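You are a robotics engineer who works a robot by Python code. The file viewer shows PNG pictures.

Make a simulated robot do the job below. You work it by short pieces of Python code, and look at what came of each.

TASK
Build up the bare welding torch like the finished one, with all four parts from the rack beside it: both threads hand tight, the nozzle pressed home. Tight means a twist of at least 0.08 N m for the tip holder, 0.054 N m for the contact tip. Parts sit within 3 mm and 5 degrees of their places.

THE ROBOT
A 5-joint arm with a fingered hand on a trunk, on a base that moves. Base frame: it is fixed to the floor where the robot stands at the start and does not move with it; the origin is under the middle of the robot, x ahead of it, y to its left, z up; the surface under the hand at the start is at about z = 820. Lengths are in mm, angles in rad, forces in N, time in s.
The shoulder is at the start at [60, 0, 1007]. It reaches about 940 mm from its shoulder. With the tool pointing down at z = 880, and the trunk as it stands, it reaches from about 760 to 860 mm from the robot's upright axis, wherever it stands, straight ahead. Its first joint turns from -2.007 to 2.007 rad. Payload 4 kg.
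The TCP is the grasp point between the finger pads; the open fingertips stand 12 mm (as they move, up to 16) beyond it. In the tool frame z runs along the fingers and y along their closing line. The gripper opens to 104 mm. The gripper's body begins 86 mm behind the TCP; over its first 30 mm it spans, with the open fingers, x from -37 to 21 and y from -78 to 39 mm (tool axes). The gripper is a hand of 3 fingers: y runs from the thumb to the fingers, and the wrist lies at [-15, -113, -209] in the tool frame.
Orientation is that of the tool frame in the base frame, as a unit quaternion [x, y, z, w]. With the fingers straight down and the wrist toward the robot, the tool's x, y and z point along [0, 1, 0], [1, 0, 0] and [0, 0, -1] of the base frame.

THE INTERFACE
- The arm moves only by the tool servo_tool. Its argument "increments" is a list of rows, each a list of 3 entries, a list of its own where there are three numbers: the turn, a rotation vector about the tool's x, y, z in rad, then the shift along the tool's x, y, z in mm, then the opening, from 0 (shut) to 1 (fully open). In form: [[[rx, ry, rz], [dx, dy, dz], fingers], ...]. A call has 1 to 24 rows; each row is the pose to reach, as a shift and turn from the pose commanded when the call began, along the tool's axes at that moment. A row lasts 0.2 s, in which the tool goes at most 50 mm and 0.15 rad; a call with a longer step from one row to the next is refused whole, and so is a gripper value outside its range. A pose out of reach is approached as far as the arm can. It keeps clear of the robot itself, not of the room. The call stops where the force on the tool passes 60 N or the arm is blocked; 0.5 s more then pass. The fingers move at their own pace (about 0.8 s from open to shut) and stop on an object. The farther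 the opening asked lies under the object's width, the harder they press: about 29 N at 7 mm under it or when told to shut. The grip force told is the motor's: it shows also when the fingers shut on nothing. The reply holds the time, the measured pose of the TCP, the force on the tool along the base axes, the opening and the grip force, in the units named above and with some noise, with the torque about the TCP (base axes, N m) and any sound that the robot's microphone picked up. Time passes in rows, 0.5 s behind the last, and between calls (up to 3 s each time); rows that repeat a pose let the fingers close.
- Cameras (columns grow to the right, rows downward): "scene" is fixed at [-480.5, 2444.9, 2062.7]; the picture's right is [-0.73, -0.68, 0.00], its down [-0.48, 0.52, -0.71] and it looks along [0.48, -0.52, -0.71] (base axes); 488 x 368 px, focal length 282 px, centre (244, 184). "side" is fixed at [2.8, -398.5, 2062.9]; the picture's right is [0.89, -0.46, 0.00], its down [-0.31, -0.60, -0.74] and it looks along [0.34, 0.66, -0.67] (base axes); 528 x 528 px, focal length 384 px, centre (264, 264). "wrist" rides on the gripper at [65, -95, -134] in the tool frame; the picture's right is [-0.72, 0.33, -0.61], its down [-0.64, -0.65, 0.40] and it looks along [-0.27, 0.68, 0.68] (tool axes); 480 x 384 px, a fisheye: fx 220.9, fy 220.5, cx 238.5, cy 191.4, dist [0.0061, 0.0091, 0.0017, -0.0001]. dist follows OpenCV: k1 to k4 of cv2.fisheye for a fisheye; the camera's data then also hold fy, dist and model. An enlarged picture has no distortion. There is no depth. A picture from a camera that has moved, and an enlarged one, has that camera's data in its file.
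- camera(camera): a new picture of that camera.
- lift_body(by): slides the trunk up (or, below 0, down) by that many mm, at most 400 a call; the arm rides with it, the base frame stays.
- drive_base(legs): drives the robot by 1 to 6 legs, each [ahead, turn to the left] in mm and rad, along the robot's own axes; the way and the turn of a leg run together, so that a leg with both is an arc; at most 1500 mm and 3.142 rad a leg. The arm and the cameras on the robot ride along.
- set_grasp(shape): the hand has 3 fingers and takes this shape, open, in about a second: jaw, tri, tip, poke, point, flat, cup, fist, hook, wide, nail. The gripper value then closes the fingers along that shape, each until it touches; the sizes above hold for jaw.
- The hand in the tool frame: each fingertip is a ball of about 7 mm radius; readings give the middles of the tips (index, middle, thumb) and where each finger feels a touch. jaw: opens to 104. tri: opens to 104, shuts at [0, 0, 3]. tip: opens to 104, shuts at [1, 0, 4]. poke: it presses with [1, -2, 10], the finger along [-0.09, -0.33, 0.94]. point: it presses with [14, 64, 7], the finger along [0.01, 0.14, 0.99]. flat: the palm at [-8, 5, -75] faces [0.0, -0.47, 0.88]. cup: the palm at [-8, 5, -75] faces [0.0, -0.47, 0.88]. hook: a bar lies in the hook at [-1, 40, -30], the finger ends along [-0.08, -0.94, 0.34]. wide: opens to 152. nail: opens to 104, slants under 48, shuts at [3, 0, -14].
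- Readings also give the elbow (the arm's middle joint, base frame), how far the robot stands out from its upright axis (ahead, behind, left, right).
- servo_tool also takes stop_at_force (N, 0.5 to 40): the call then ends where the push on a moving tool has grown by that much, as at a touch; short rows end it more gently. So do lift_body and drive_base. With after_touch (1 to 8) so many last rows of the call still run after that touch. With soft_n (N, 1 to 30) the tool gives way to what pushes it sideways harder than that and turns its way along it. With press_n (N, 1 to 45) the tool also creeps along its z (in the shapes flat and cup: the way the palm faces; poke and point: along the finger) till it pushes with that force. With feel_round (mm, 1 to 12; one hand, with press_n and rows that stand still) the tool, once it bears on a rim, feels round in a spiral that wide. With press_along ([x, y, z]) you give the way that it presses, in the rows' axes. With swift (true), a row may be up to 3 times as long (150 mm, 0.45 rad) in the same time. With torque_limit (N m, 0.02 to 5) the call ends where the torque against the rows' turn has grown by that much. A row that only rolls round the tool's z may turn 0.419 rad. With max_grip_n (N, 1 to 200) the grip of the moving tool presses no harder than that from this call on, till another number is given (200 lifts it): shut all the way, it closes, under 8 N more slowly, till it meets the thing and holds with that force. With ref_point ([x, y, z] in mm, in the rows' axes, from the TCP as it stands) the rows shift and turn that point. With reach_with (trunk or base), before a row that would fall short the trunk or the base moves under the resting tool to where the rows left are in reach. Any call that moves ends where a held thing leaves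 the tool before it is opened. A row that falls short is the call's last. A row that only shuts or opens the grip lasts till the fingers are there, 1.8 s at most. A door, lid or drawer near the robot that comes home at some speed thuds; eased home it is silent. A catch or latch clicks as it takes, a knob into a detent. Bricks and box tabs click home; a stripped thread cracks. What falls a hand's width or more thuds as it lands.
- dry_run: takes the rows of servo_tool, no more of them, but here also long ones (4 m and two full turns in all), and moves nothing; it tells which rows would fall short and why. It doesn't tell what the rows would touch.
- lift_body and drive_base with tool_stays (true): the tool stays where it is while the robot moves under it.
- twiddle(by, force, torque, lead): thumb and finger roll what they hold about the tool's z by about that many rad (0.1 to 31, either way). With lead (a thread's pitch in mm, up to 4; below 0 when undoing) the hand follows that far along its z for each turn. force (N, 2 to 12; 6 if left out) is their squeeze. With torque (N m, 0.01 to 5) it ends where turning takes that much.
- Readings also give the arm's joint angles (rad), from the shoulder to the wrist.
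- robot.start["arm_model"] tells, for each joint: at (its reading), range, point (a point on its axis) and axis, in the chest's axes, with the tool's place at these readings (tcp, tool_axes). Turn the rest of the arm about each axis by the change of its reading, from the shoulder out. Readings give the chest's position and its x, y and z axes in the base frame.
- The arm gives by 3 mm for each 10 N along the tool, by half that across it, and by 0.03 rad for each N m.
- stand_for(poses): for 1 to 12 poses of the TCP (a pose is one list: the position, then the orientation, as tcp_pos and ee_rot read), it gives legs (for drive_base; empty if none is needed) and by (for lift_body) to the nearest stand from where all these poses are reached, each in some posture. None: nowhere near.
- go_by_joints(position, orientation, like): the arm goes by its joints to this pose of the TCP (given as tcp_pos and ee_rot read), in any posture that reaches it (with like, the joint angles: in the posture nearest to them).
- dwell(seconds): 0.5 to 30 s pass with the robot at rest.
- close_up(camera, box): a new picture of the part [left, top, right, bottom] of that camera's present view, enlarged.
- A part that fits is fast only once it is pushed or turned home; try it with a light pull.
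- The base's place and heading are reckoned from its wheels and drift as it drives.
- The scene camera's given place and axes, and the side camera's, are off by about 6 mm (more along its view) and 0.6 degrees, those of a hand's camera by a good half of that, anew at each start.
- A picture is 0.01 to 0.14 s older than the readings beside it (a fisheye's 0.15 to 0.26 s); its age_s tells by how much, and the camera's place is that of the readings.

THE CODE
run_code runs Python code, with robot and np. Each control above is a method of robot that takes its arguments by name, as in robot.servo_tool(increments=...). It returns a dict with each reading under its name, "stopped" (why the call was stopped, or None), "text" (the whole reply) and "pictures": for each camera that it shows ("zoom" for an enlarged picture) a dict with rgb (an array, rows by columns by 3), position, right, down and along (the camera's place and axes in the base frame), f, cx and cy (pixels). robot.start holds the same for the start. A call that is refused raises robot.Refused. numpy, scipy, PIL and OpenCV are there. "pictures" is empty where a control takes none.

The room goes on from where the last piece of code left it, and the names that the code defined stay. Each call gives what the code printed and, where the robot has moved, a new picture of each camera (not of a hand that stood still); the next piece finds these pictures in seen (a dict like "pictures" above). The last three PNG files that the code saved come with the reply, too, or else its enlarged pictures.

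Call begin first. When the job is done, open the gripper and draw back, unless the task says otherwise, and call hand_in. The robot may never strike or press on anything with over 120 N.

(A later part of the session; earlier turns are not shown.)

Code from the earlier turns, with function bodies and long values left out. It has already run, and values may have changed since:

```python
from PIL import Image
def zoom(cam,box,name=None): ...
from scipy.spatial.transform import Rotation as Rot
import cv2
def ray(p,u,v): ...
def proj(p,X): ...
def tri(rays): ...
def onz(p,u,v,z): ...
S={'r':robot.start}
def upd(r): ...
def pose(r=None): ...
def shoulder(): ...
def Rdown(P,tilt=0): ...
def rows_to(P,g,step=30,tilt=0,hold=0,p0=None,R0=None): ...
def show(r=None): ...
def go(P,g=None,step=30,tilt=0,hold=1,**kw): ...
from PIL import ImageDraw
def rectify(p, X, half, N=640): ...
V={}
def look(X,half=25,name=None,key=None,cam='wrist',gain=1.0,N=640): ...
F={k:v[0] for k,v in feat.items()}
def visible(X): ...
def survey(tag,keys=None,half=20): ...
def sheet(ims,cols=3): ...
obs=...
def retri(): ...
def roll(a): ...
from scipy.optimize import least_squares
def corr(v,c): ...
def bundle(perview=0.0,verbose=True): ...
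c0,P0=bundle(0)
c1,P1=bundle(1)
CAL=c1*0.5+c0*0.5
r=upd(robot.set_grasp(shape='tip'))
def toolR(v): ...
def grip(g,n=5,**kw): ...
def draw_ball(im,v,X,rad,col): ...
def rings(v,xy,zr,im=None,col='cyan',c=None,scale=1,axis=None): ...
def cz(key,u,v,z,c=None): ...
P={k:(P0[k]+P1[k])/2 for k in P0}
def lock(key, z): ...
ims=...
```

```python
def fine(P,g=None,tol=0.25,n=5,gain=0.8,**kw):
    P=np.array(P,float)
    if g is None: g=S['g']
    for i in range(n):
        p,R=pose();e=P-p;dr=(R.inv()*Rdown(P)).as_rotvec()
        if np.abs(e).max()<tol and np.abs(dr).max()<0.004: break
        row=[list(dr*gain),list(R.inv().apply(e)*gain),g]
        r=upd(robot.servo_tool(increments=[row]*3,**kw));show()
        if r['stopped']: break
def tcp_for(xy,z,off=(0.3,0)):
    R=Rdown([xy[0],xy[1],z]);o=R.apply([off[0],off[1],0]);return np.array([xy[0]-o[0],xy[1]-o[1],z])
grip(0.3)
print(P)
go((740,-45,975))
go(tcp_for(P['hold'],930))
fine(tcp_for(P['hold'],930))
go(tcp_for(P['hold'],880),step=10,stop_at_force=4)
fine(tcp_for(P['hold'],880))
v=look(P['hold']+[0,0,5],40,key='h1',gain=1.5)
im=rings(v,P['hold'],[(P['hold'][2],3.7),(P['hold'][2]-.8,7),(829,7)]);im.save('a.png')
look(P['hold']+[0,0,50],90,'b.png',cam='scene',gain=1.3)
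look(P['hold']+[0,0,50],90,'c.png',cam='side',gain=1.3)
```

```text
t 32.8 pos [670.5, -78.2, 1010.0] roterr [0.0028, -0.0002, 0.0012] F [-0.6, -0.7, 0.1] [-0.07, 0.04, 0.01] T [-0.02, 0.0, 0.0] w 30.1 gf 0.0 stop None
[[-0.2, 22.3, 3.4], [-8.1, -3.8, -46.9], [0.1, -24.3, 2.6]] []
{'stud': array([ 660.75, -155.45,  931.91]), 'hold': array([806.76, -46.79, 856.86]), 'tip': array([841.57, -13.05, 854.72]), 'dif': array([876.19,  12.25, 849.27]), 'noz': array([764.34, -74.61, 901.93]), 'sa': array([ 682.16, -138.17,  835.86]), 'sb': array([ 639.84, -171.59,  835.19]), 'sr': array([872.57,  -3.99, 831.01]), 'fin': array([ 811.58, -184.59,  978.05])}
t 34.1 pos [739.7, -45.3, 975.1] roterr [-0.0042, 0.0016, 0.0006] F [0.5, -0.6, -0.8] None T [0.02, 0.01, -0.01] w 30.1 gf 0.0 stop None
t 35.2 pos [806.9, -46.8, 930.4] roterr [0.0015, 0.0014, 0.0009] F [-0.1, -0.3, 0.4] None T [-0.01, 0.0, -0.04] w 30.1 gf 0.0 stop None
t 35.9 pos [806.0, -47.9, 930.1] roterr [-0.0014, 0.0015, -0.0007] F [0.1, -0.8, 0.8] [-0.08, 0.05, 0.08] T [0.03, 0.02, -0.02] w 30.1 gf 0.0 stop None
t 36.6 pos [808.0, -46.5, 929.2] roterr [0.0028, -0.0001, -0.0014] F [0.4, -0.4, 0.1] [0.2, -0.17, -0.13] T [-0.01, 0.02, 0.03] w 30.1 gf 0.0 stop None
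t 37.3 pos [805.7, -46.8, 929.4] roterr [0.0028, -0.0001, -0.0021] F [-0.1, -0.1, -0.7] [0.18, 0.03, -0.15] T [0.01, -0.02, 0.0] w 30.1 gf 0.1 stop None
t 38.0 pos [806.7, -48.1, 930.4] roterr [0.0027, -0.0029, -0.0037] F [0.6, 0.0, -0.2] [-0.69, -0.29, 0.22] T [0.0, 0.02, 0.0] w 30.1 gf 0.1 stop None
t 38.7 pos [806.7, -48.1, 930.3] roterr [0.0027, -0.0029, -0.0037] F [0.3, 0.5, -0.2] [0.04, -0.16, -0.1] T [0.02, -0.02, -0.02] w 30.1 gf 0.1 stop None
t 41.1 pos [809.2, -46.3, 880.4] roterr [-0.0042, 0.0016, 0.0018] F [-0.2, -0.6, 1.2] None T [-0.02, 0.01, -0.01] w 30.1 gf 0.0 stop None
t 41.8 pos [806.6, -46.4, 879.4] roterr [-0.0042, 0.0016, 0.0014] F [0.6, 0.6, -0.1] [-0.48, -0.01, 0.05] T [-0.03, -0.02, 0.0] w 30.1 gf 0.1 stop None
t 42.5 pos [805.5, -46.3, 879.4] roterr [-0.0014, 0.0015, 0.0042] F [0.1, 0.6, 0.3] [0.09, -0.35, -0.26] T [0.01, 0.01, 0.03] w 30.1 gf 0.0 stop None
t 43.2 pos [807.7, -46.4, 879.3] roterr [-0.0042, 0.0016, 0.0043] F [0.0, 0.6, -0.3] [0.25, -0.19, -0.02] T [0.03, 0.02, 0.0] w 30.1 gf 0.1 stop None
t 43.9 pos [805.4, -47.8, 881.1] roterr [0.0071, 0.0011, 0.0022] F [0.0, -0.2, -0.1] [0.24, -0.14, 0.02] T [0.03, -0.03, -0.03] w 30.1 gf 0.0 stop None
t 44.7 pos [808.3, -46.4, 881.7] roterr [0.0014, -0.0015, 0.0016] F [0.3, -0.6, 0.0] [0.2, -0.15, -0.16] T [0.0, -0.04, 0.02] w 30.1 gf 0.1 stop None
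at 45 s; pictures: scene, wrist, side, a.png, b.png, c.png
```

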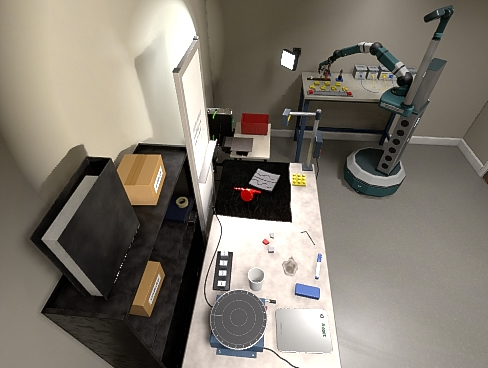

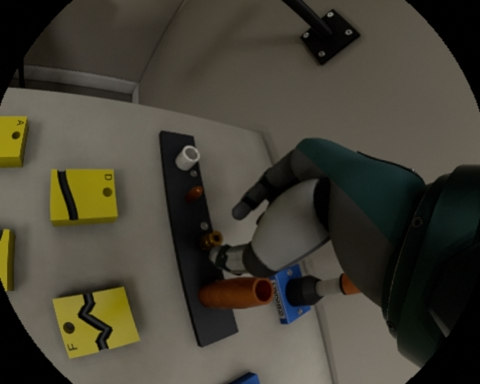

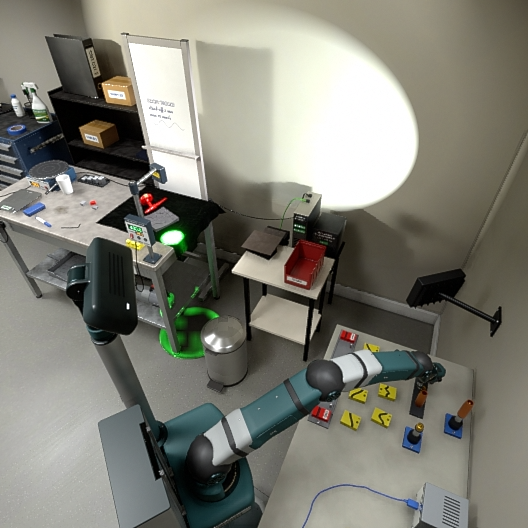

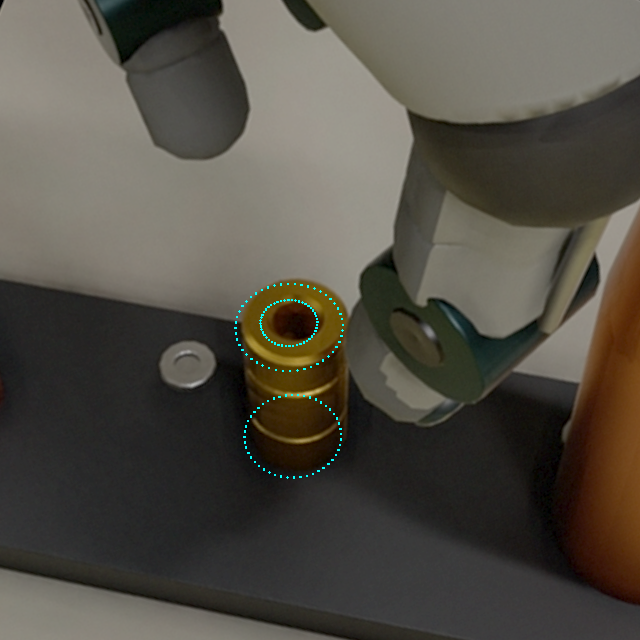

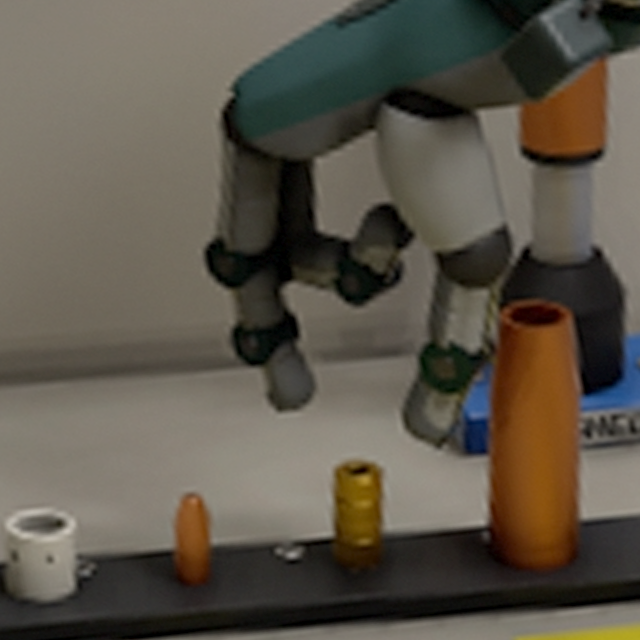

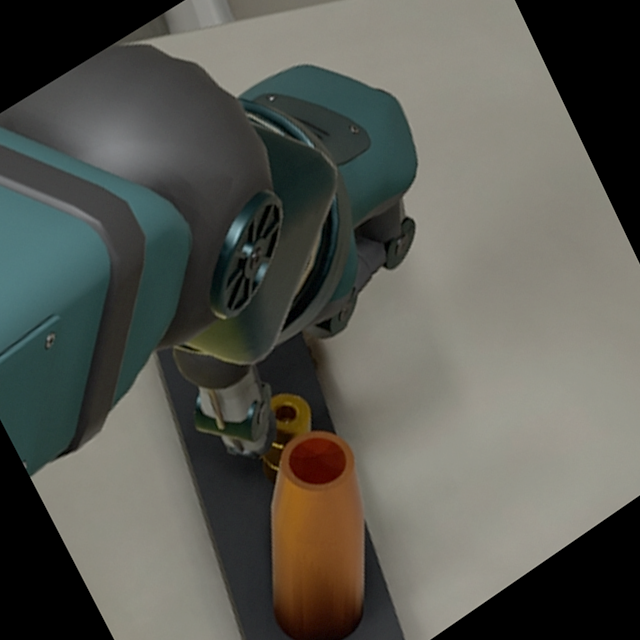

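```python
def holder_px(v):
    # top face of the holder by template matching against h-template
    res=cv2.matchTemplate(v['rgb'],TPL,cv2.TM_CCOEFF_NORMED);_,m,_,loc=cv2.minMaxLoc(res)
    return np.array(loc)+TPLc,m
v=look(P['hold'],20,N=400,gain=1.3);Image.fromarray(v['rgb']).save('a.png')
TPL=v['rgb'][140:260,140:260].copy();TPLc=np.array([60,60])
def step(d,n=3,**kw):
    r=upd(robot.servo_tool(increments=[[[0,0,0],list(map(float,d)),S['g']]]*n,**kw));return r
cum=np.zeros(3)
for d in [(0,0,0)]+[(-.4,0,0)]*5+[(.4,0,0)]*5+[(0,-.5,0)]*5+[(0,.5,0)]*3:
    r=step(d);cum+=d;v=look(P['hold'],20,N=400,gain=1.3)
    print(cum,r['tcp_pos'],r['joint angles'],holder_px(v)[0]-200)
```

```text
[0. 0. 0.] [808.3, -46.4, 881.6] [0.084, 0.99, 0.0, 1.065, 0.0, 0.445, -0.002] [0 4]
[-0.4  0.   0. ] [808.3, -46.5, 881.6] [0.084, 0.99, 0.0, 1.065, 0.0, 0.445, -0.002] [0 4]
[-0.8  0.   0. ] [807.5, -49.1, 880.1] [0.086, 0.99, 0.0, 1.063, 0.0, 0.445, -0.003] [-7 24]
[-1.2  0.   0. ] [807.5, -49.1, 880.2] [0.086, 0.99, 0.0, 1.063, 0.0, 0.445, -0.003] [-6 23]
[-1.6  0.   0. ] [806.8, -47.7, 879.3] [0.086, 0.991, 0.0, 1.063, 0.0, 0.443, -0.003] [-2 12]
[-2.  0.  0.] [807.3, -49.4, 880.2] [0.086, 0.991, 0.0, 1.063, 0.0, 0.443, -0.003] [ 0 21]
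[-1.6  0.   0. ] [807.2, -49.5, 880.1] [0.086, 0.991, 0.0, 1.063, 0.0, 0.443, -0.003] [ 7 16]
[-1.2  0.   0. ] [807.5, -48.7, 880.6] [0.084, 0.995, 0.0, 1.058, 0.0, 0.447, -0.003] [-7  0]
[-0.8  0.   0. ] [807.3, -47.5, 878.9] [0.084, 0.993, 0.0, 1.061, 0.0, 0.443, -0.002] [-7 16]
[-0.4  0.   0. ] [807.4, -47.7, 880.1] [0.084, 0.991, 0.0, 1.061, 0.0, 0.445, -0.002] [-1 24]
[-0.  0.  0.] [807.4, -47.7, 880.0] [0.084, 0.991, 0.0, 1.061, 0.0, 0.445, -0.002] [-1 25]
[-0.  -0.5  0. ] [807.5, -47.7, 879.4] [0.084, 0.99, 0.0, 1.066, 0.0, 0.442, -0.002] [ 2 26]
[-0. -1.  0.] [807.4, -47.6, 879.5] [0.084, 0.99, 0.0, 1.066, 0.0, 0.442, -0.002] [ 5 26]
[-0.  -1.5  0. ] [807.4, -47.6, 879.5] [0.084, 0.99, 0.0, 1.066, 0.0, 0.442, -0.002] [ 5 26]
[-0. -2.  0.] [805.1, -47.4, 880.5] [0.084, 0.984, 0.0, 1.075, 0.0, 0.438, -0.002] [ 8 17]
[-0.  -2.5  0. ] [805.1, -47.4, 880.5] [0.084, 0.984, 0.0, 1.075, 0.0, 0.438, -0.002] [ 8 17]
[-0. -2.  0.] [805.1, -47.4, 880.5] [0.084, 0.984, 0.0, 1.075, 0.0, 0.438, -0.002] [ 8 17]
[-0.  -1.5  0. ] [805.1, -47.4, 880.5] [0.084, 0.984, 0.0, 1.075, 0.0, 0.438, -0.002] [ 8 17]
[-0. -1.  0.] [805.1, -47.4, 880.5] [0.084, 0.984, 0.0, 1.075, 0.0, 0.438, -0.002] [ 8 17]
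at 58 s; pictures: scene, wrist, side, a.png
```

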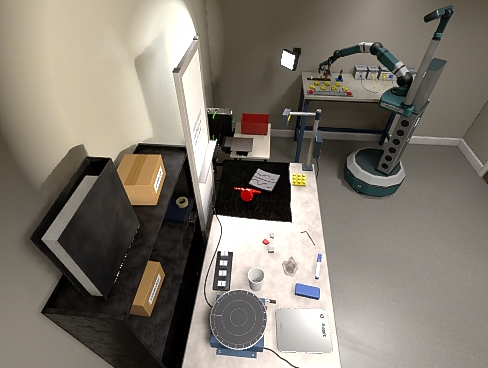

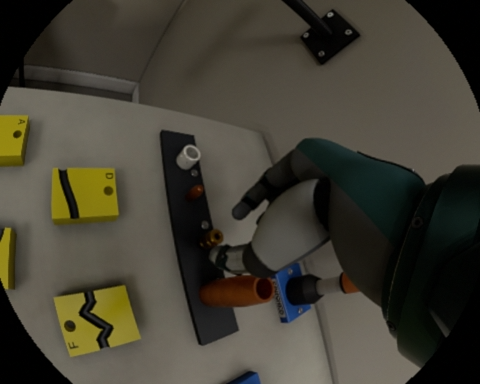

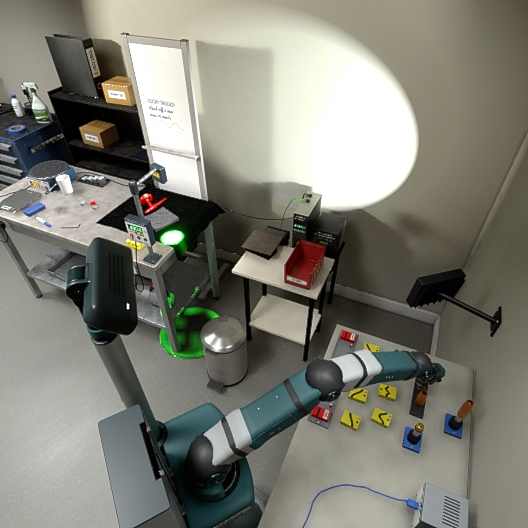

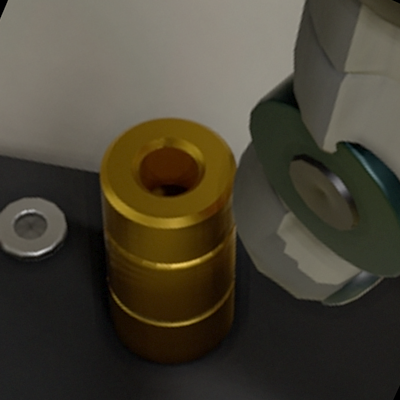

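```python
box=[190,218,234,262]
z0=zoom('wrist',box,'a.png');print(z0['f'],z0['cx'],z0['cy'],z0['rgb'].shape)
pc=corr(rectify(z0,P['hold'],20),CAL)
uv=proj(z0,P['hold']);print(uv)
g0=cv2.cvtColor(z0['rgb'],cv2.COLOR_RGB2GRAY)
hs=cv2.cvtColor(z0['rgb'],cv2.COLOR_RGB2HSV);m=(hs[...,1]>150)&(hs[...,2]>50);ys,xs=np.nonzero(m);cx,cy=int(np.percentile(xs,70)),int(np.median(ys));print(cx,cy)
T0=z0['rgb'][cy-55:cy+55,cx-55:cx+45].copy()
def sub(res):
    _,m,_,(x,y)=cv2.minMaxLoc(res)
    fx=(res[y,x-1]-res[y,x+1])/(2*(res[y,x-1]-2*res[y,x]+res[y,x+1]));fy=(res[y-1,x]-res[y+1,x])/(2*(res[y-1,x]-2*res[y,x]+res[y+1,x]))
    return np.array([x+fx,y+fy])
cum=np.zeros(3);log=[]
for d in [(0,0,0)]+[(.4,0,0)]*5+[(-.4,0,0)]*6+[(0,.5,0)]*6+[(0,-.5,0)]*4:
    r=step(d);cum+=d;z=zoom('wrist',box)
    s=(sub(cv2.matchTemplate(z['rgb'],T0,cv2.TM_CCOEFF_NORMED))-[cx-55,cy-55])*195/z['f']
    print(cum,r['tcp_pos'],r['joint angles'],r['chest position'],s)
```

```text
1790.6 465.4 -170.0 (480, 480, 3)
[289.95 230.74]
295 218
[0. 0. 0.] [805.1, -47.4, 880.5] [0.084, 0.984, 0.0, 1.075, 0.0, 0.438, -0.002] [-0.2, -0.2, 1066.6] [-0.03  0.01]
[0.4 0.  0. ] [805.1, -47.4, 880.5] [0.084, 0.984, 0.0, 1.075, 0.0, 0.438, -0.002] [-0.2, -0.2, 1066.6] [-0.02 -0.  ]
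[0.8 0.  0. ] [806.0, -46.5, 879.5] [0.082, 0.988, 0.0, 1.07, 0.0, 0.44, -0.002] [-0.2, -0.2, 1066.6] [0.4  0.96]
[1.2 0.  0. ] [806.0, -46.5, 879.5] [0.082, 0.988, 0.0, 1.07, 0.0, 0.44, -0.002] [-0.2, -0.2, 1066.6] [0.36 0.94]
[1.6 0.  0. ] [806.0, -46.5, 879.5] [0.082, 0.988, 0.0, 1.07, 0.0, 0.44, -0.002] [-0.2, -0.2, 1066.6] [0.37 0.93]
[2. 0. 0.] [806.5, -45.0, 881.7] [0.08, 0.986, 0.0, 1.07, 0.0, 0.442, 0.0] [-0.2, -0.2, 1066.6] [1.06 1.94]
[1.6 0.  0. ] [806.1, -45.7, 880.0] [0.082, 0.984, 0.0, 1.075, 0.0, 0.44, 0.0] [-0.2, -0.2, 1066.6] [0.74 1.08]
[1.2 0.  0. ] [806.1, -45.7, 880.0] [0.082, 0.984, 0.0, 1.075, 0.0, 0.44, 0.0] [-0.2, -0.2, 1066.6] [0.74 1.1 ]
[0.8 0.  0. ] [806.5, -46.0, 879.6] [0.082, 0.988, 0.0, 1.07, 0.0, 0.44, 0.0] [-0.3, -0.2, 1066.6] [0.59 1.11]
[0.4 0.  0. ] [806.6, -46.5, 880.3] [0.082, 0.988, 0.0, 1.07, 0.0, 0.44, -0.002] [-0.2, -0.2, 1066.6] [-0.45  0.56]
[0. 0. 0.] [806.6, -46.5, 880.2] [0.082, 0.988, 0.0, 1.07, 0.0, 0.44, -0.002] [-0.2, -0.2, 1066.6] [0.14 0.99]
[-0.4  0.   0. ] [806.2, -48.2, 880.0] [0.084, 0.988, 0.0, 1.068, 0.0, 0.442, -0.003] [-0.2, -0.2, 1066.6] [-0.88  0.38]
[-0.4  0.5  0. ] [806.2, -48.2, 880.1] [0.084, 0.988, 0.0, 1.068, 0.0, 0.442, -0.003] [-0.2, -0.2, 1066.6] [-0.91  0.39]
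[-0.4  1.   0. ] [807.3, -47.5, 881.0] [0.084, 0.991, 0.0, 1.063, 0.0, 0.443, -0.002] [-0.2, -0.2, 1066.6] [-0.38  1.28]
[-0.4  1.5  0. ] [808.3, -48.2, 879.3] [0.084, 0.995, 0.0, 1.058, 0.0, 0.445, -0.002] [-0.3, -0.2, 1066.6] [-1.09  1.53]
[-0.4  2.   0. ] [808.4, -48.2, 879.4] [0.084, 0.995, 0.0, 1.058, 0.0, 0.445, -0.002] [-0.2, -0.2, 1066.6] [-1.27  1.64]
[-0.4  2.5  0. ] [806.8, -47.8, 879.7] [0.084, 0.993, 0.0, 1.058, 0.0, 0.447, -0.002] [-0.2, -0.2, 1066.6] [-1.74  2.01]
[-0.4  3.   0. ] [809.7, -46.3, 881.2] [0.082, 0.997, 0.0, 1.052, 0.0, 0.45, -0.002] [-0.2, -0.2, 1066.6] [-1.25  3.05]
[-0.4  2.5  0. ] [809.7, -46.3, 881.2] [0.082, 0.997, 0.0, 1.052, 0.0, 0.45, -0.002] [-0.2, -0.2, 1066.6] [-1.34  3.06]
[-0.4  2.   0. ] [808.3, -46.9, 880.4] [0.084, 0.993, 0.0, 1.058, 0.0, 0.447, -0.002] [-0.2, -0.2, 1066.6] [-1.59  2.07]
[-0.4  1.5  0. ] [808.3, -46.9, 880.3] [0.084, 0.993, 0.0, 1.056, 0.0, 0.449, -0.002] [-0.2, -0.2, 1066.6] [-1.54  2.11]
[-0.4  1.   0. ] [808.2, -47.1, 879.0] [0.084, 0.997, 0.0, 1.056, 0.0, 0.445, -0.002] [-0.3, -0.2, 1066.6] [-0.82  1.89]
at 74 s; pictures: scene, wrist, side, a.png
```

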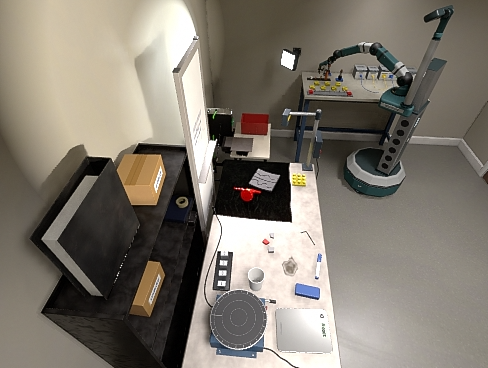

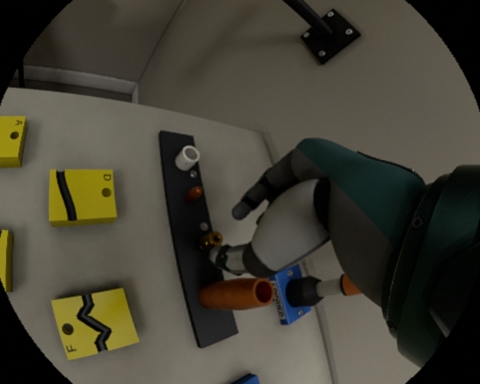

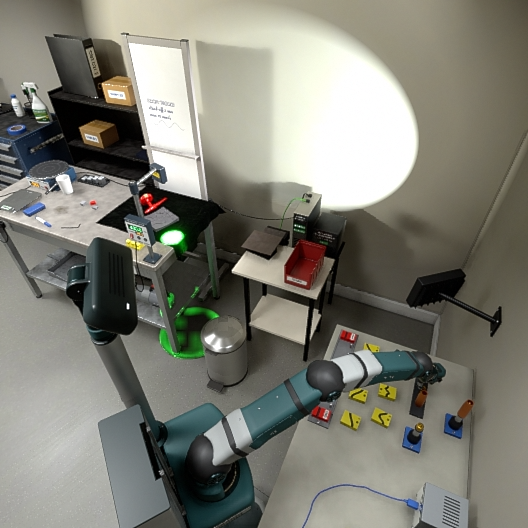

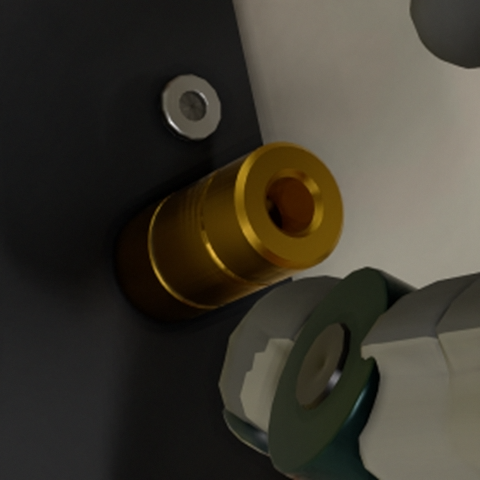

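```python
import time
# camera mount in the tool frame, averaged over the views
Ms=[];ts=[]
for k,v in V.items():
    p,R=pose(v['r']);Ms.append(R.inv()*Rot.from_matrix(v['Rs'].T));ts.append(R.inv().apply(v['position']-p))
Rm=Rot.concatenate(Ms).mean();tm=np.mean(ts,0);print(tm,np.std(ts,0),Rm.as_matrix().T)
def toolpose(v):
    R=Rot.from_matrix(v['Rs'].T)*Rm.inv();return v['position']-R.apply(tm),R
def intool(v,X):
    p,R=toolpose(v);return R.inv().apply(np.array(X)-p)
def px2tool(v,u,w,z): return intool(v,onz(corr(v,CAL),u,w,z))
T=tcp_for(P['hold'],849.5)
go(T+[0,0,12],step=10,stop_at_force=3)
go(T,step=6,stop_at_force=3)
v=look(P['hold']+[0,0,-8],30,key='h2',gain=1.5,N=900)
Image.fromarray(v['rgb']).save('a.png')
print(proj(corr(v,CAL),P['hold']),intool(v,P['hold']))
look(P['hold']+[0,0,20],60,'b.png',cam='scene',gain=1.3)
look(P['hold']+[0,0,20],60,'c.png',cam='side',gain=1.3)
```

```text
[  64.88  -93.15 -133.65] [1.25 0.35 0.42] [[-0.72  0.33 -0.61]
 [-0.64 -0.65  0.4 ]
 [-0.27  0.68  0.68]]
t 74.7 pos [805.7, -46.4, 861.5] roterr [0.0, 0.0, 0.0013] F [0.6, 0.4, -0.3] None T [-0.02, 0.02, -0.03] w 30.1 gf 0.0 stop None
t 76.0 pos [806.0, -47.8, 850.7] roterr [0.0, 0.0, -0.0004] F [-0.1, 0.1, -0.6] None T [0.03, -0.01, -0.01] w 30.1 gf 0.0 stop None
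[386.7  338.97] [ 0.39 -1.15 -5.68]
at 76 s; pictures: scene, wrist, side, a.png, b.png, c.png
```

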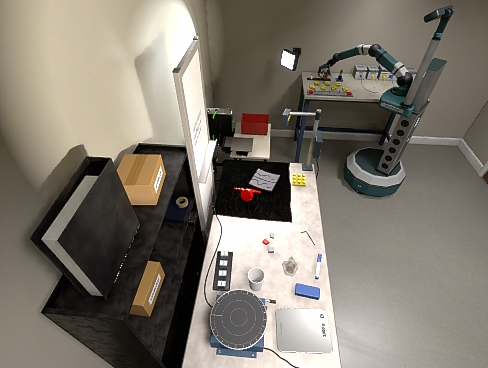

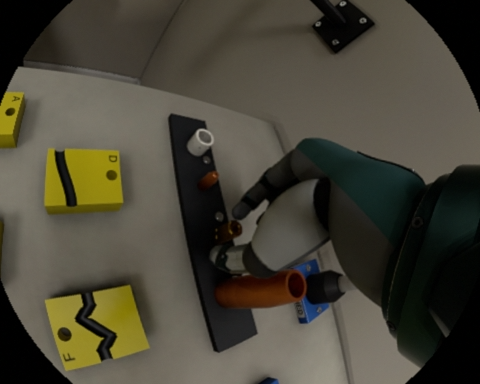

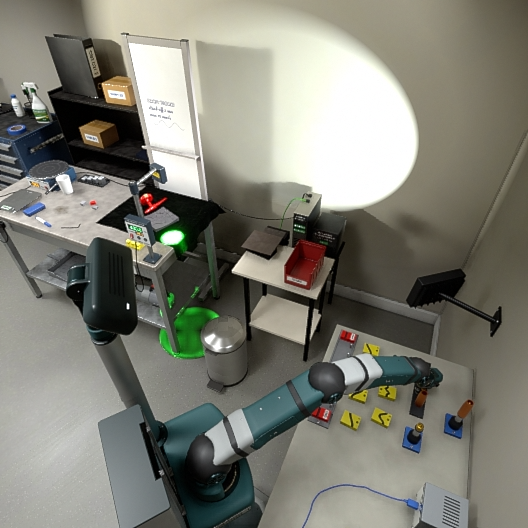

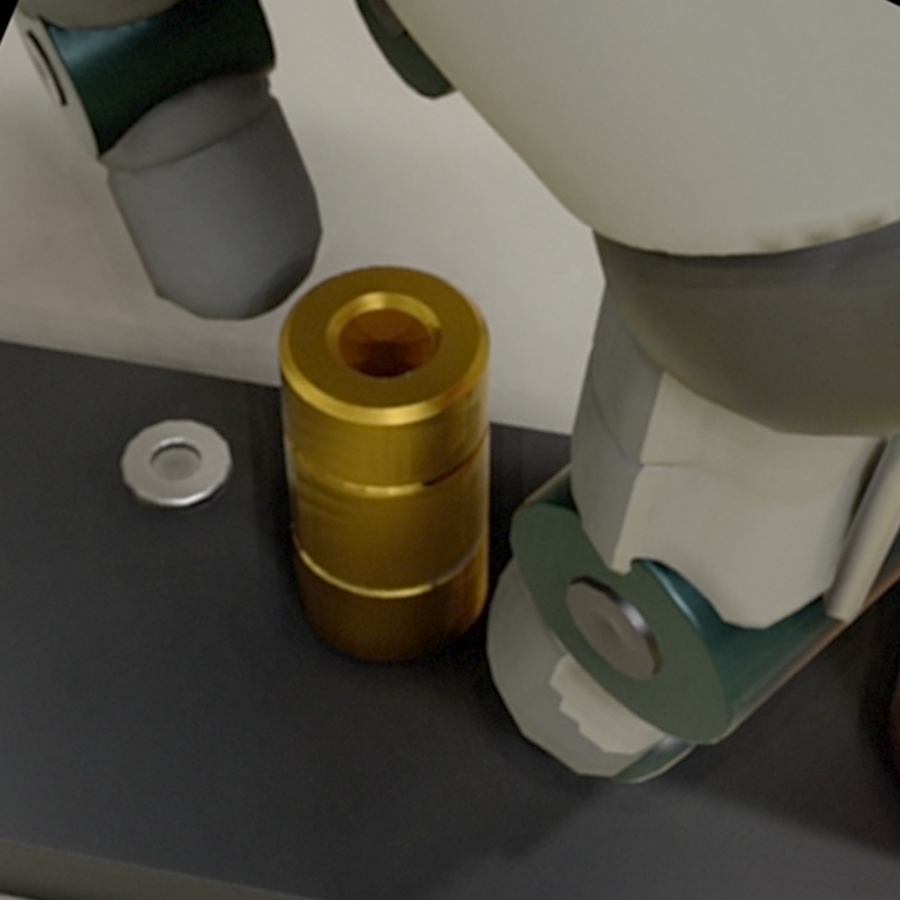

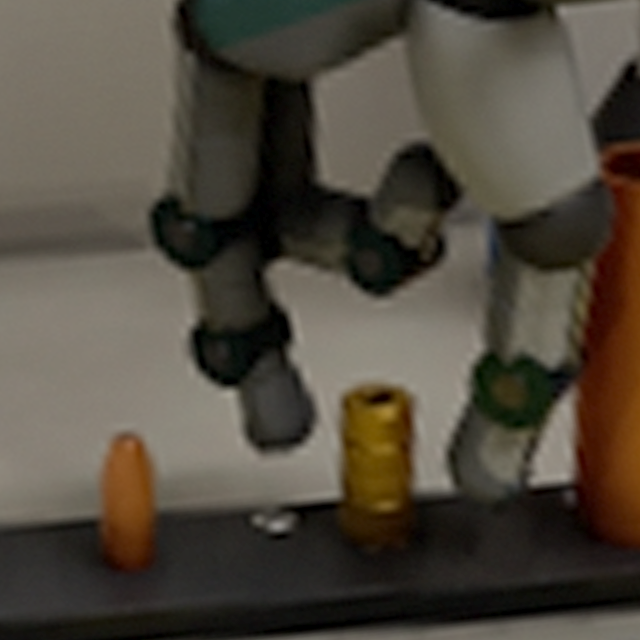

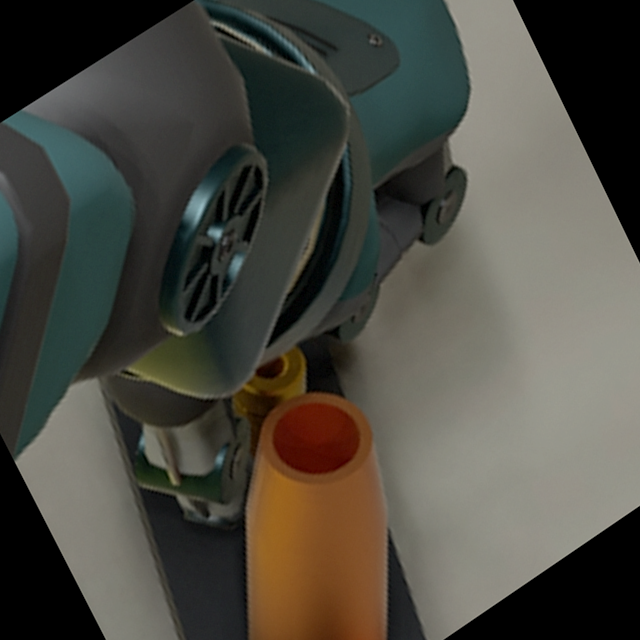

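```python
seenk=set()
for k,v in V.items():
    t=v['r']['clock']
    if t in seenk: continue
    seenk.add(t);p,R=pose(v['r']);Rc=Rot.from_matrix(v['Rs'].T);Rt=Rc*Rm.inv()
    print(k,t,p,R.inv().apply(v['position']-p),Rt.inv().apply(v['position']-p),v['position']-p-Rt.apply([65,-95,-134]),1000*(R.inv()*Rt).as_rotvec(),v['r']['robot x, y, heading'])
```

```text
t1 6.4 [ 657.4 -161.7  999.5] [  65.85  -93.05 -133.98] [  65.85  -93.13 -133.92] [ 2.03  0.28 -0.08] [0.29 0.49 0.67] [-0.1, 1.0, -0.002]
B_hold 9.5 [801.6 -41.4 958.1] [  66.27  -92.34 -133.83] [  66.2   -91.94 -134.14] [3.14 0.97 0.15] [-1.46 -2.74 -3.15] [-0.1, 1.0, -0.002]
C_stud 12.2 [697.  -27.6 964.7] [  63.51  -93.16 -133.25] [  63.58  -93.03 -133.3 ] [ 1.98 -1.56  0.01] [-1.03  0.66  0.13] [-0.1, 1.0, -0.002]
D_stud 14.9 [ 660.7 -101.3  983.8] [  66.57  -93.56 -132.94] [  66.77  -93.44 -132.92] [ 1.4   1.54 -1.55] [-0.08  0.28 -1.76] [-0.1, 1.0, -0.002]
E_stud 17.9 [ 683.6  -64.7 1016.9] [  64.    -93.34 -133.9 ] [  64.02  -93.49 -133.78] [ 0.81 -1.51 -0.58] [0.86 0.57 0.61] [-0.1, 1.0, -0.002]
G_stud 20.4 [ 665.3  -96.4 1007.3] [  63.51  -93.19 -134.05] [  63.36  -93.49 -133.91] [ 1.87 -1.19  0.31] [1.18 0.35 2.14] [-0.1, 1.0, -0.002]
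fing0.3 25.4 [ 670.5  -78.2 1009.9] [  64.44  -92.87 -133.65] [  64.11  -92.82 -133.84] [ 2.01 -1.21 -0.16] [-0.96 -1.57  1.22] [-0.1, 1.0, -0.002]
fing0.14 27.6 [ 670.5  -78.2 1010. ] [  64.44  -92.87 -133.55] [  64.11  -92.82 -133.74] [ 2.01 -1.21 -0.26] [-0.99 -1.57  1.26] [-0.1, 1.0, -0.002]
fing0.0 29.5 [ 670.5  -78.2 1010. ] [  64.44  -92.87 -133.55] [  64.11  -92.82 -133.74] [ 2.01 -1.21 -0.26] [-0.99 -1.57  1.26] [-0.1, 1.0, -0.002]
h1 44.7 [808.3 -46.4 881.7] [  63.69  -94.13 -132.87] [  63.77  -93.92 -132.98] [ 0.98 -1.31 -1.02] [-0.2  -1.46 -2.92] [-0.1, 1.0, -0.002]
h2 76.0 [806.  -47.8 850.7] [  66.02  -91.32 -133.9 ] [  65.54  -91.33 -134.13] [3.7  0.23 0.12] [ 0.15 -3.66 -0.16] [-0.1, 1.0, -0.002]
at 76 s; pictures: none, as the robot has not moved
```

```python
# fixed tool-frame views, independent of the noisy readings
def tview(c,half=30,N=900,name=None,key=None,gain=1.5,cal=None):
    z=None
    Rs=Rm.as_matrix().T
    # work in a frame with z up: T = diag(1,-1,-1)*tool  (so rectify keeps 'up')
    Fm=np.diag([1,-1,-1.])
    pf=dict(position=Fm@tm,right=Fm@Rs[0],down=Fm@Rs[1],along=Fm@Rs[2],f=220.9,fy=220.5,cx=238.5,cy=191.4,model='fisheye',dist=[0.0061,0.0091,0.0017,-0.0001])
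    X=Fm@np.array(c,float);uv=proj(pf,X);D=np.linalg.norm(X-pf['position']);h=half/D*221*1.3
    z=zoom('wrist',[uv[0]-h,uv[1]-h,uv[0]+h,uv[1]+h])
    zz=dict(pf);zz.pop('model');zz.pop('fy');zz.update(rgb=z['rgb'],f=z['f'],cx=z['cx'],cy=z['cy'])
    v=rectify(zz,X,half,N);v=corr(v,CAL)
    for k in('position','right','down','along'): v[k]=Fm@v[k]
    v['cam']='tool';v['r']=S['r'];v['src']=z
    v['rgb']=(255*(v['rgb']/255.)**(1/gain)).astype(np.uint8)
    if name: Image.fromarray(v['rgb']).save(name)
    if key: TV[key]=v
    return v
TV={}
v0=tview([0,0,5],key='h_open')
r=grip(0.0,n=8,max_grip_n=6);print(r['text'])
v=tview([0,0,5],key='h_closed')
print(onz(v0,385,336,-6))
rings(v0,(0,0),[(-6,3.7),(-5.3,7),(22,7)]).save('a.png')
rings(v,(0,0),[(-6,3.7),(-5.3,7),(22,7)]).save('b.png')
```

```text
t 78.6 pos [806.0, -47.7, 850.5] roterr [0.0, 0.0, -0.0004] F [-0.5, -0.5, 0.6] [-0.14, 0.02, -0.12] T [0.05, -0.04, -0.02] w 8.1 gf 5.4 stop None
[[1.8, 8.6, 3.8], [-8.5, -3.7, -57.6], [0.3, -14.3, 2.4]] [('touch', [[2.6, 5.0, 4.0], None, [1.0, -8.5, 2.5]])]
clock: 78.6
tcp_pos: [806.0, -47.7, 850.5]
ee_rot: [0.736, 0.677, 0.0, 0.0]
contact_force: [-0.5, -0.5, 0.6]
mean force: [-0.14, 0.02, -0.12]
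wrist_torque: [0.05, -0.04, -0.02]
width: 8.1
gripper_force: 5.4
shape: tip
fingertips: [[1.8, 8.6, 3.8], [-8.5, -3.7, -57.6], [0.3, -14.3, 2.4]]
touch: [[2.6, 5.0, 4.0], -, [1.0, -8.5, 2.5]]
joint angles: [0.084, 1.035, 0.0, 1.068, 0.0, 0.394, -0.003]
elbow: [369.7, -28.4, 1209.1]
joints allow a turn about the tool's z of: [0.0, 0.0]
trunk travel left (down, up): [-580.0, 410.0]
robot x, y, heading: [-0.1, 1.0, -0.002]
stands out: [850.0, 286.0, 326.0, 326.0]
chest position: [-0.2, -0.2, 1066.6]
chest axes: [[1.0, 0.0, -0.0001], [0.0, 1.0, -0.0001], [0.0001, 0.0001, 1.0]]
[ 1.4  -1.96 -6.  ]
at 79 s; pictures: scene, wrist, side, a.png, b.png
```

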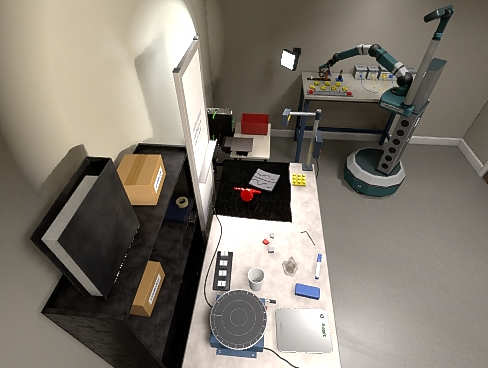

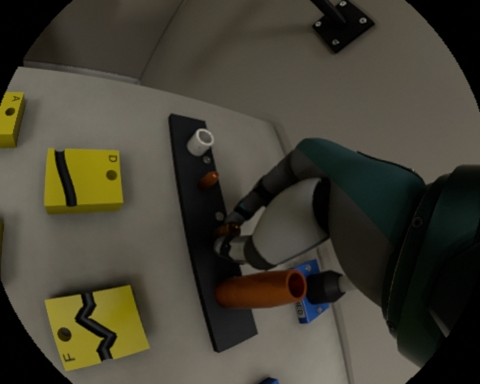

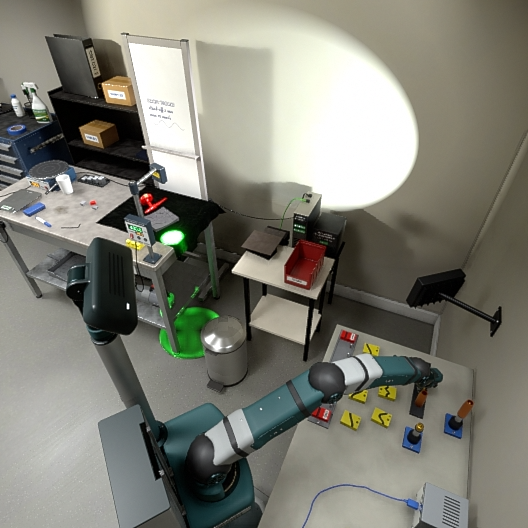

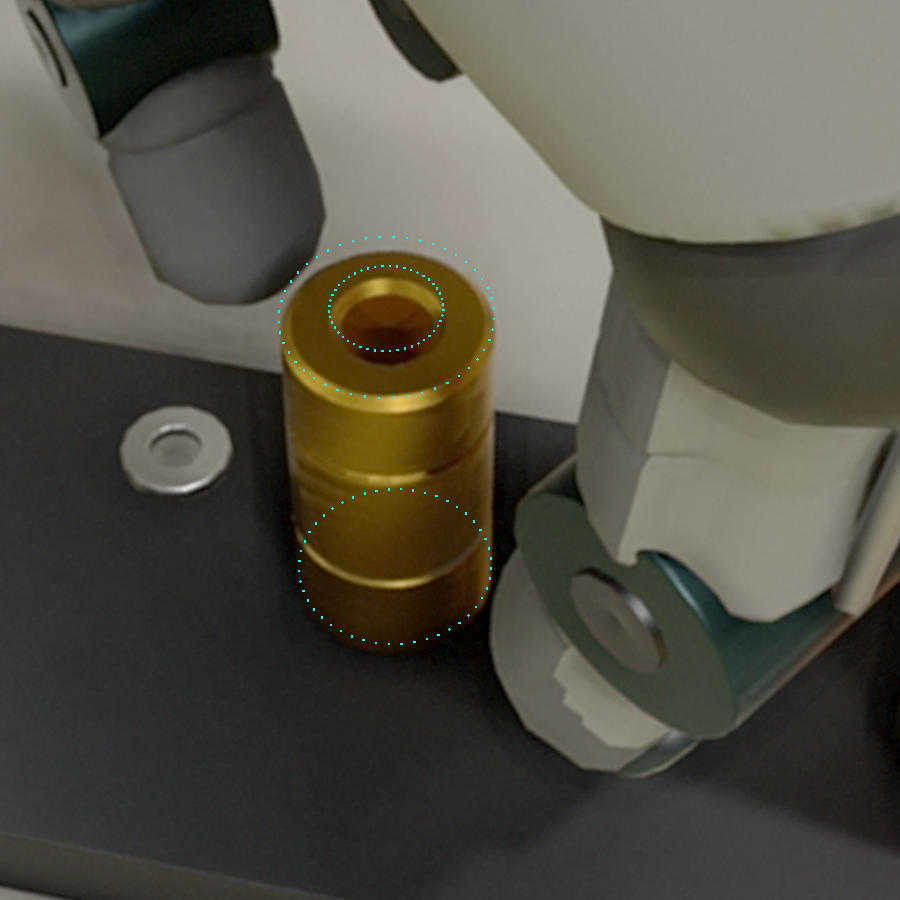

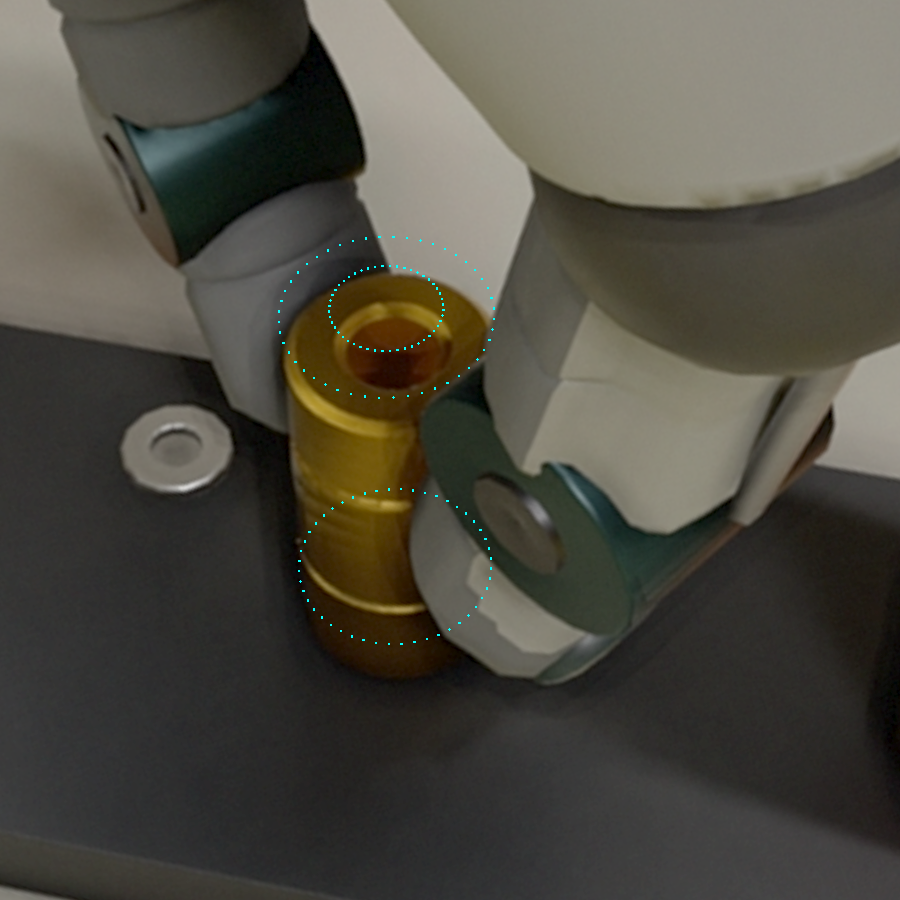

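```python
def rel(d,step=5,hold=2,**kw):
    # world-frame shift, keeping the fingers straight down
    p,R=pose();return go(p+np.array(d,float),step=step,hold=hold,**kw)
def touch(): 
    r=S['r'];print(r.get('touch'),r['fingertips'],r['width'],r['gripper_force'],[l for l in r['text'].split('\n') if 'sound' in l or 'hear' in l])
r=upd(robot.servo_tool(increments=[[[0,0,0],[0,0,-z],0] for z in (2,4,7,10,14,18,24,30,30)],max_grip_n=8));show();touch()
v=tview([0,0,5],key='h_up')
rings(v,(1.8,-1.75),[(-4.5,3.7),(-3.8,7),(23.5,7)]).save('a.png')
look(P['hold']+[0,0,20],50,'b.png',cam='scene',gain=1.3)
look(P['hold']+[0,0,-28],20,'c.png',gain=1.8)
```

```text
t 80.6 pos [807.8, -49.9, 880.7] roterr [0.0, 0.0, -0.003] F [0.3, 0.8, -0.8] None T [0.0, -0.02, -0.02] w 8.1 gf 7.5 stop None
[[1.8, 5.4, 4.2], None, [2.1, -8.7, 3.2]] [[0.9, 9.4, 4.0], [-8.4, -2.0, -59.0], [0.3, -14.3, 2.4]] 8.1 7.5 []
at 81 s; pictures: scene, wrist, side, a.png, b.png, c.png
```

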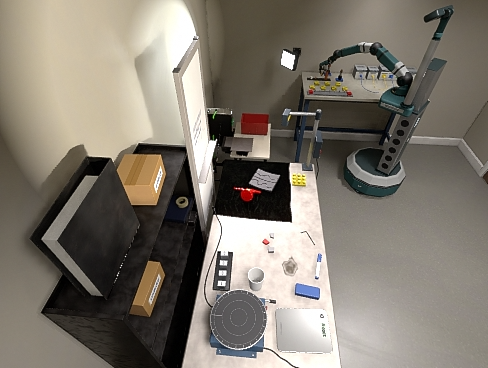

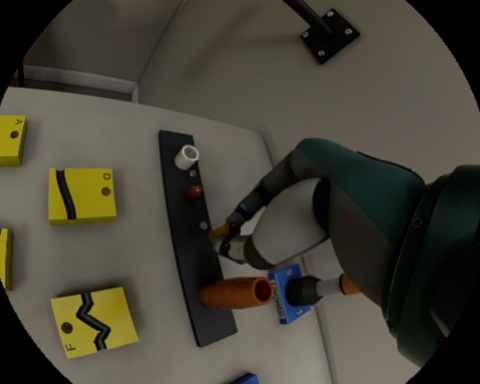

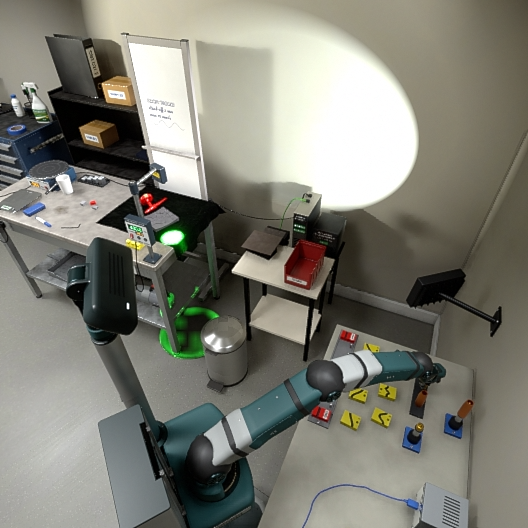

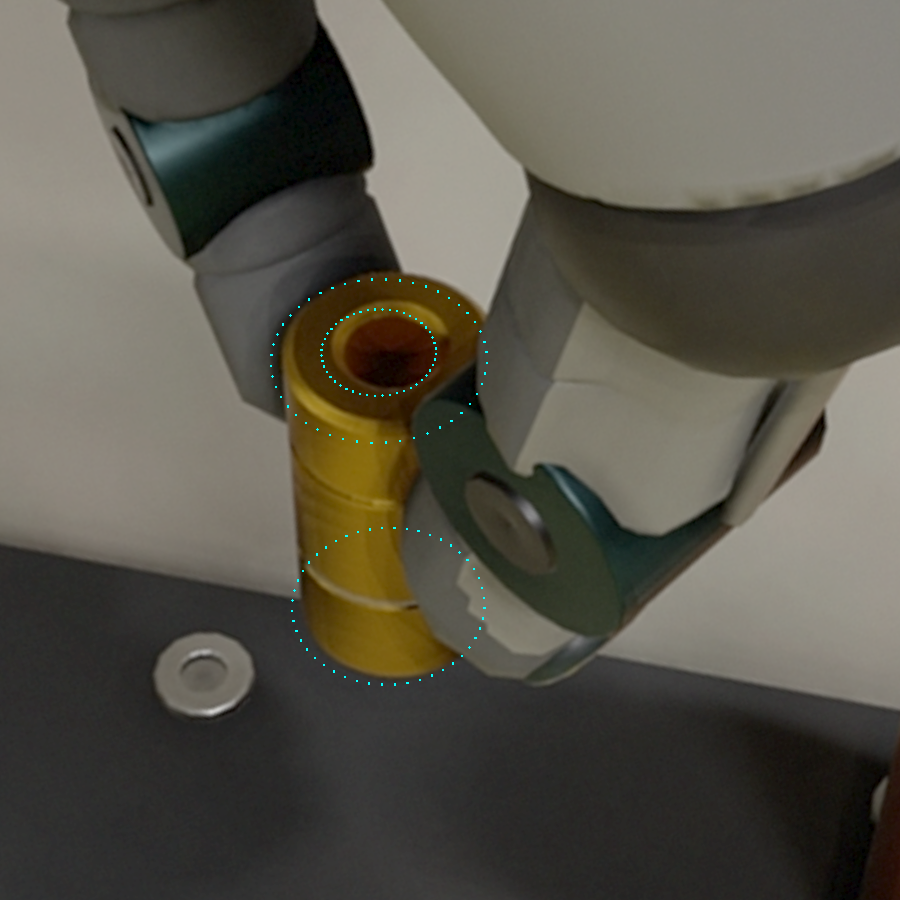

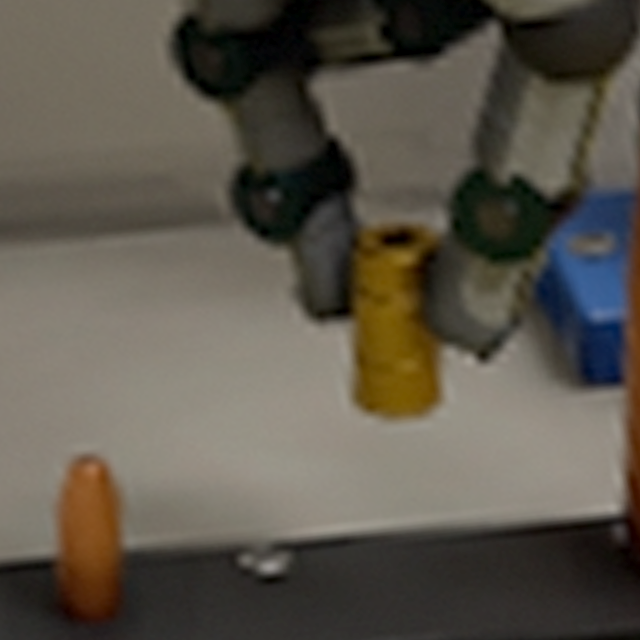

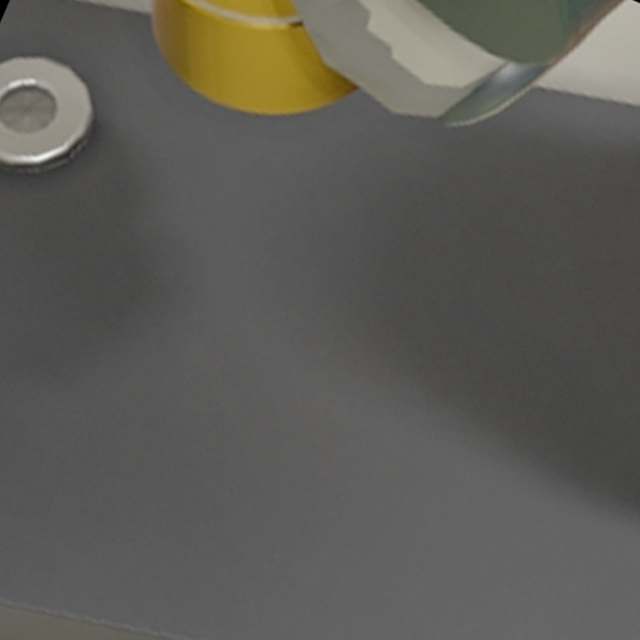

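```python
off=onz(TV['h_up'],390,343,-5.8);print(off)
go((806,-48,975),step=20)
go(tcp_for(P['stud'],975,off[:2]),step=20)
go(tcp_for(P['stud'],964,off[:2]),step=5,hold=3);touch()
v=tview([0,0,20],half=35,key='h_over')
im=rings(v,off[:2],[(-5.8,3.7),(-5.1,7),(22.2,7)]);im.save('a.png')
look(P['stud']+[0,0,10],40,'b.png',cam='scene',gain=1.3)
look(P['stud']+[0,0,10],40,'c.png',cam='side',gain=1.3)
```

```text
[ 1.38 -2.49 -5.8 ]
t 82.0 pos [805.6, -46.3, 974.8] roterr [0.0, 0.0, 0.0014] F [-0.6, -0.8, -0.1] None T [-0.03, -0.03, 0.04] w 8.1 gf 8.6 stop None
t 84.4 pos [662.1, -158.6, 976.0] roterr [-0.006, -0.002, -0.0003] F [-0.2, -0.7, -0.2] None T [0.01, 0.0, 0.02] w 8.0 gf 7.4 stop None
t 85.7 pos [663.0, -157.1, 962.7] roterr [-0.0016, -0.0012, -0.0005] F [0.1, 0.6, 0.0] [-0.2, -0.02, -0.45] T [-0.01, -0.01, 0.0] w 8.0 gf 7.7 stop None
[[1.4, 5.1, 3.9], None, [0.5, -9.8, 2.6]] [[0.9, 9.4, 4.0], [-8.4, -2.0, -59.0], [0.4, -14.3, 3.1]] 8.0 7.7 []
at 86 s; pictures: scene, wrist, side, a.png, b.png, c.png
```

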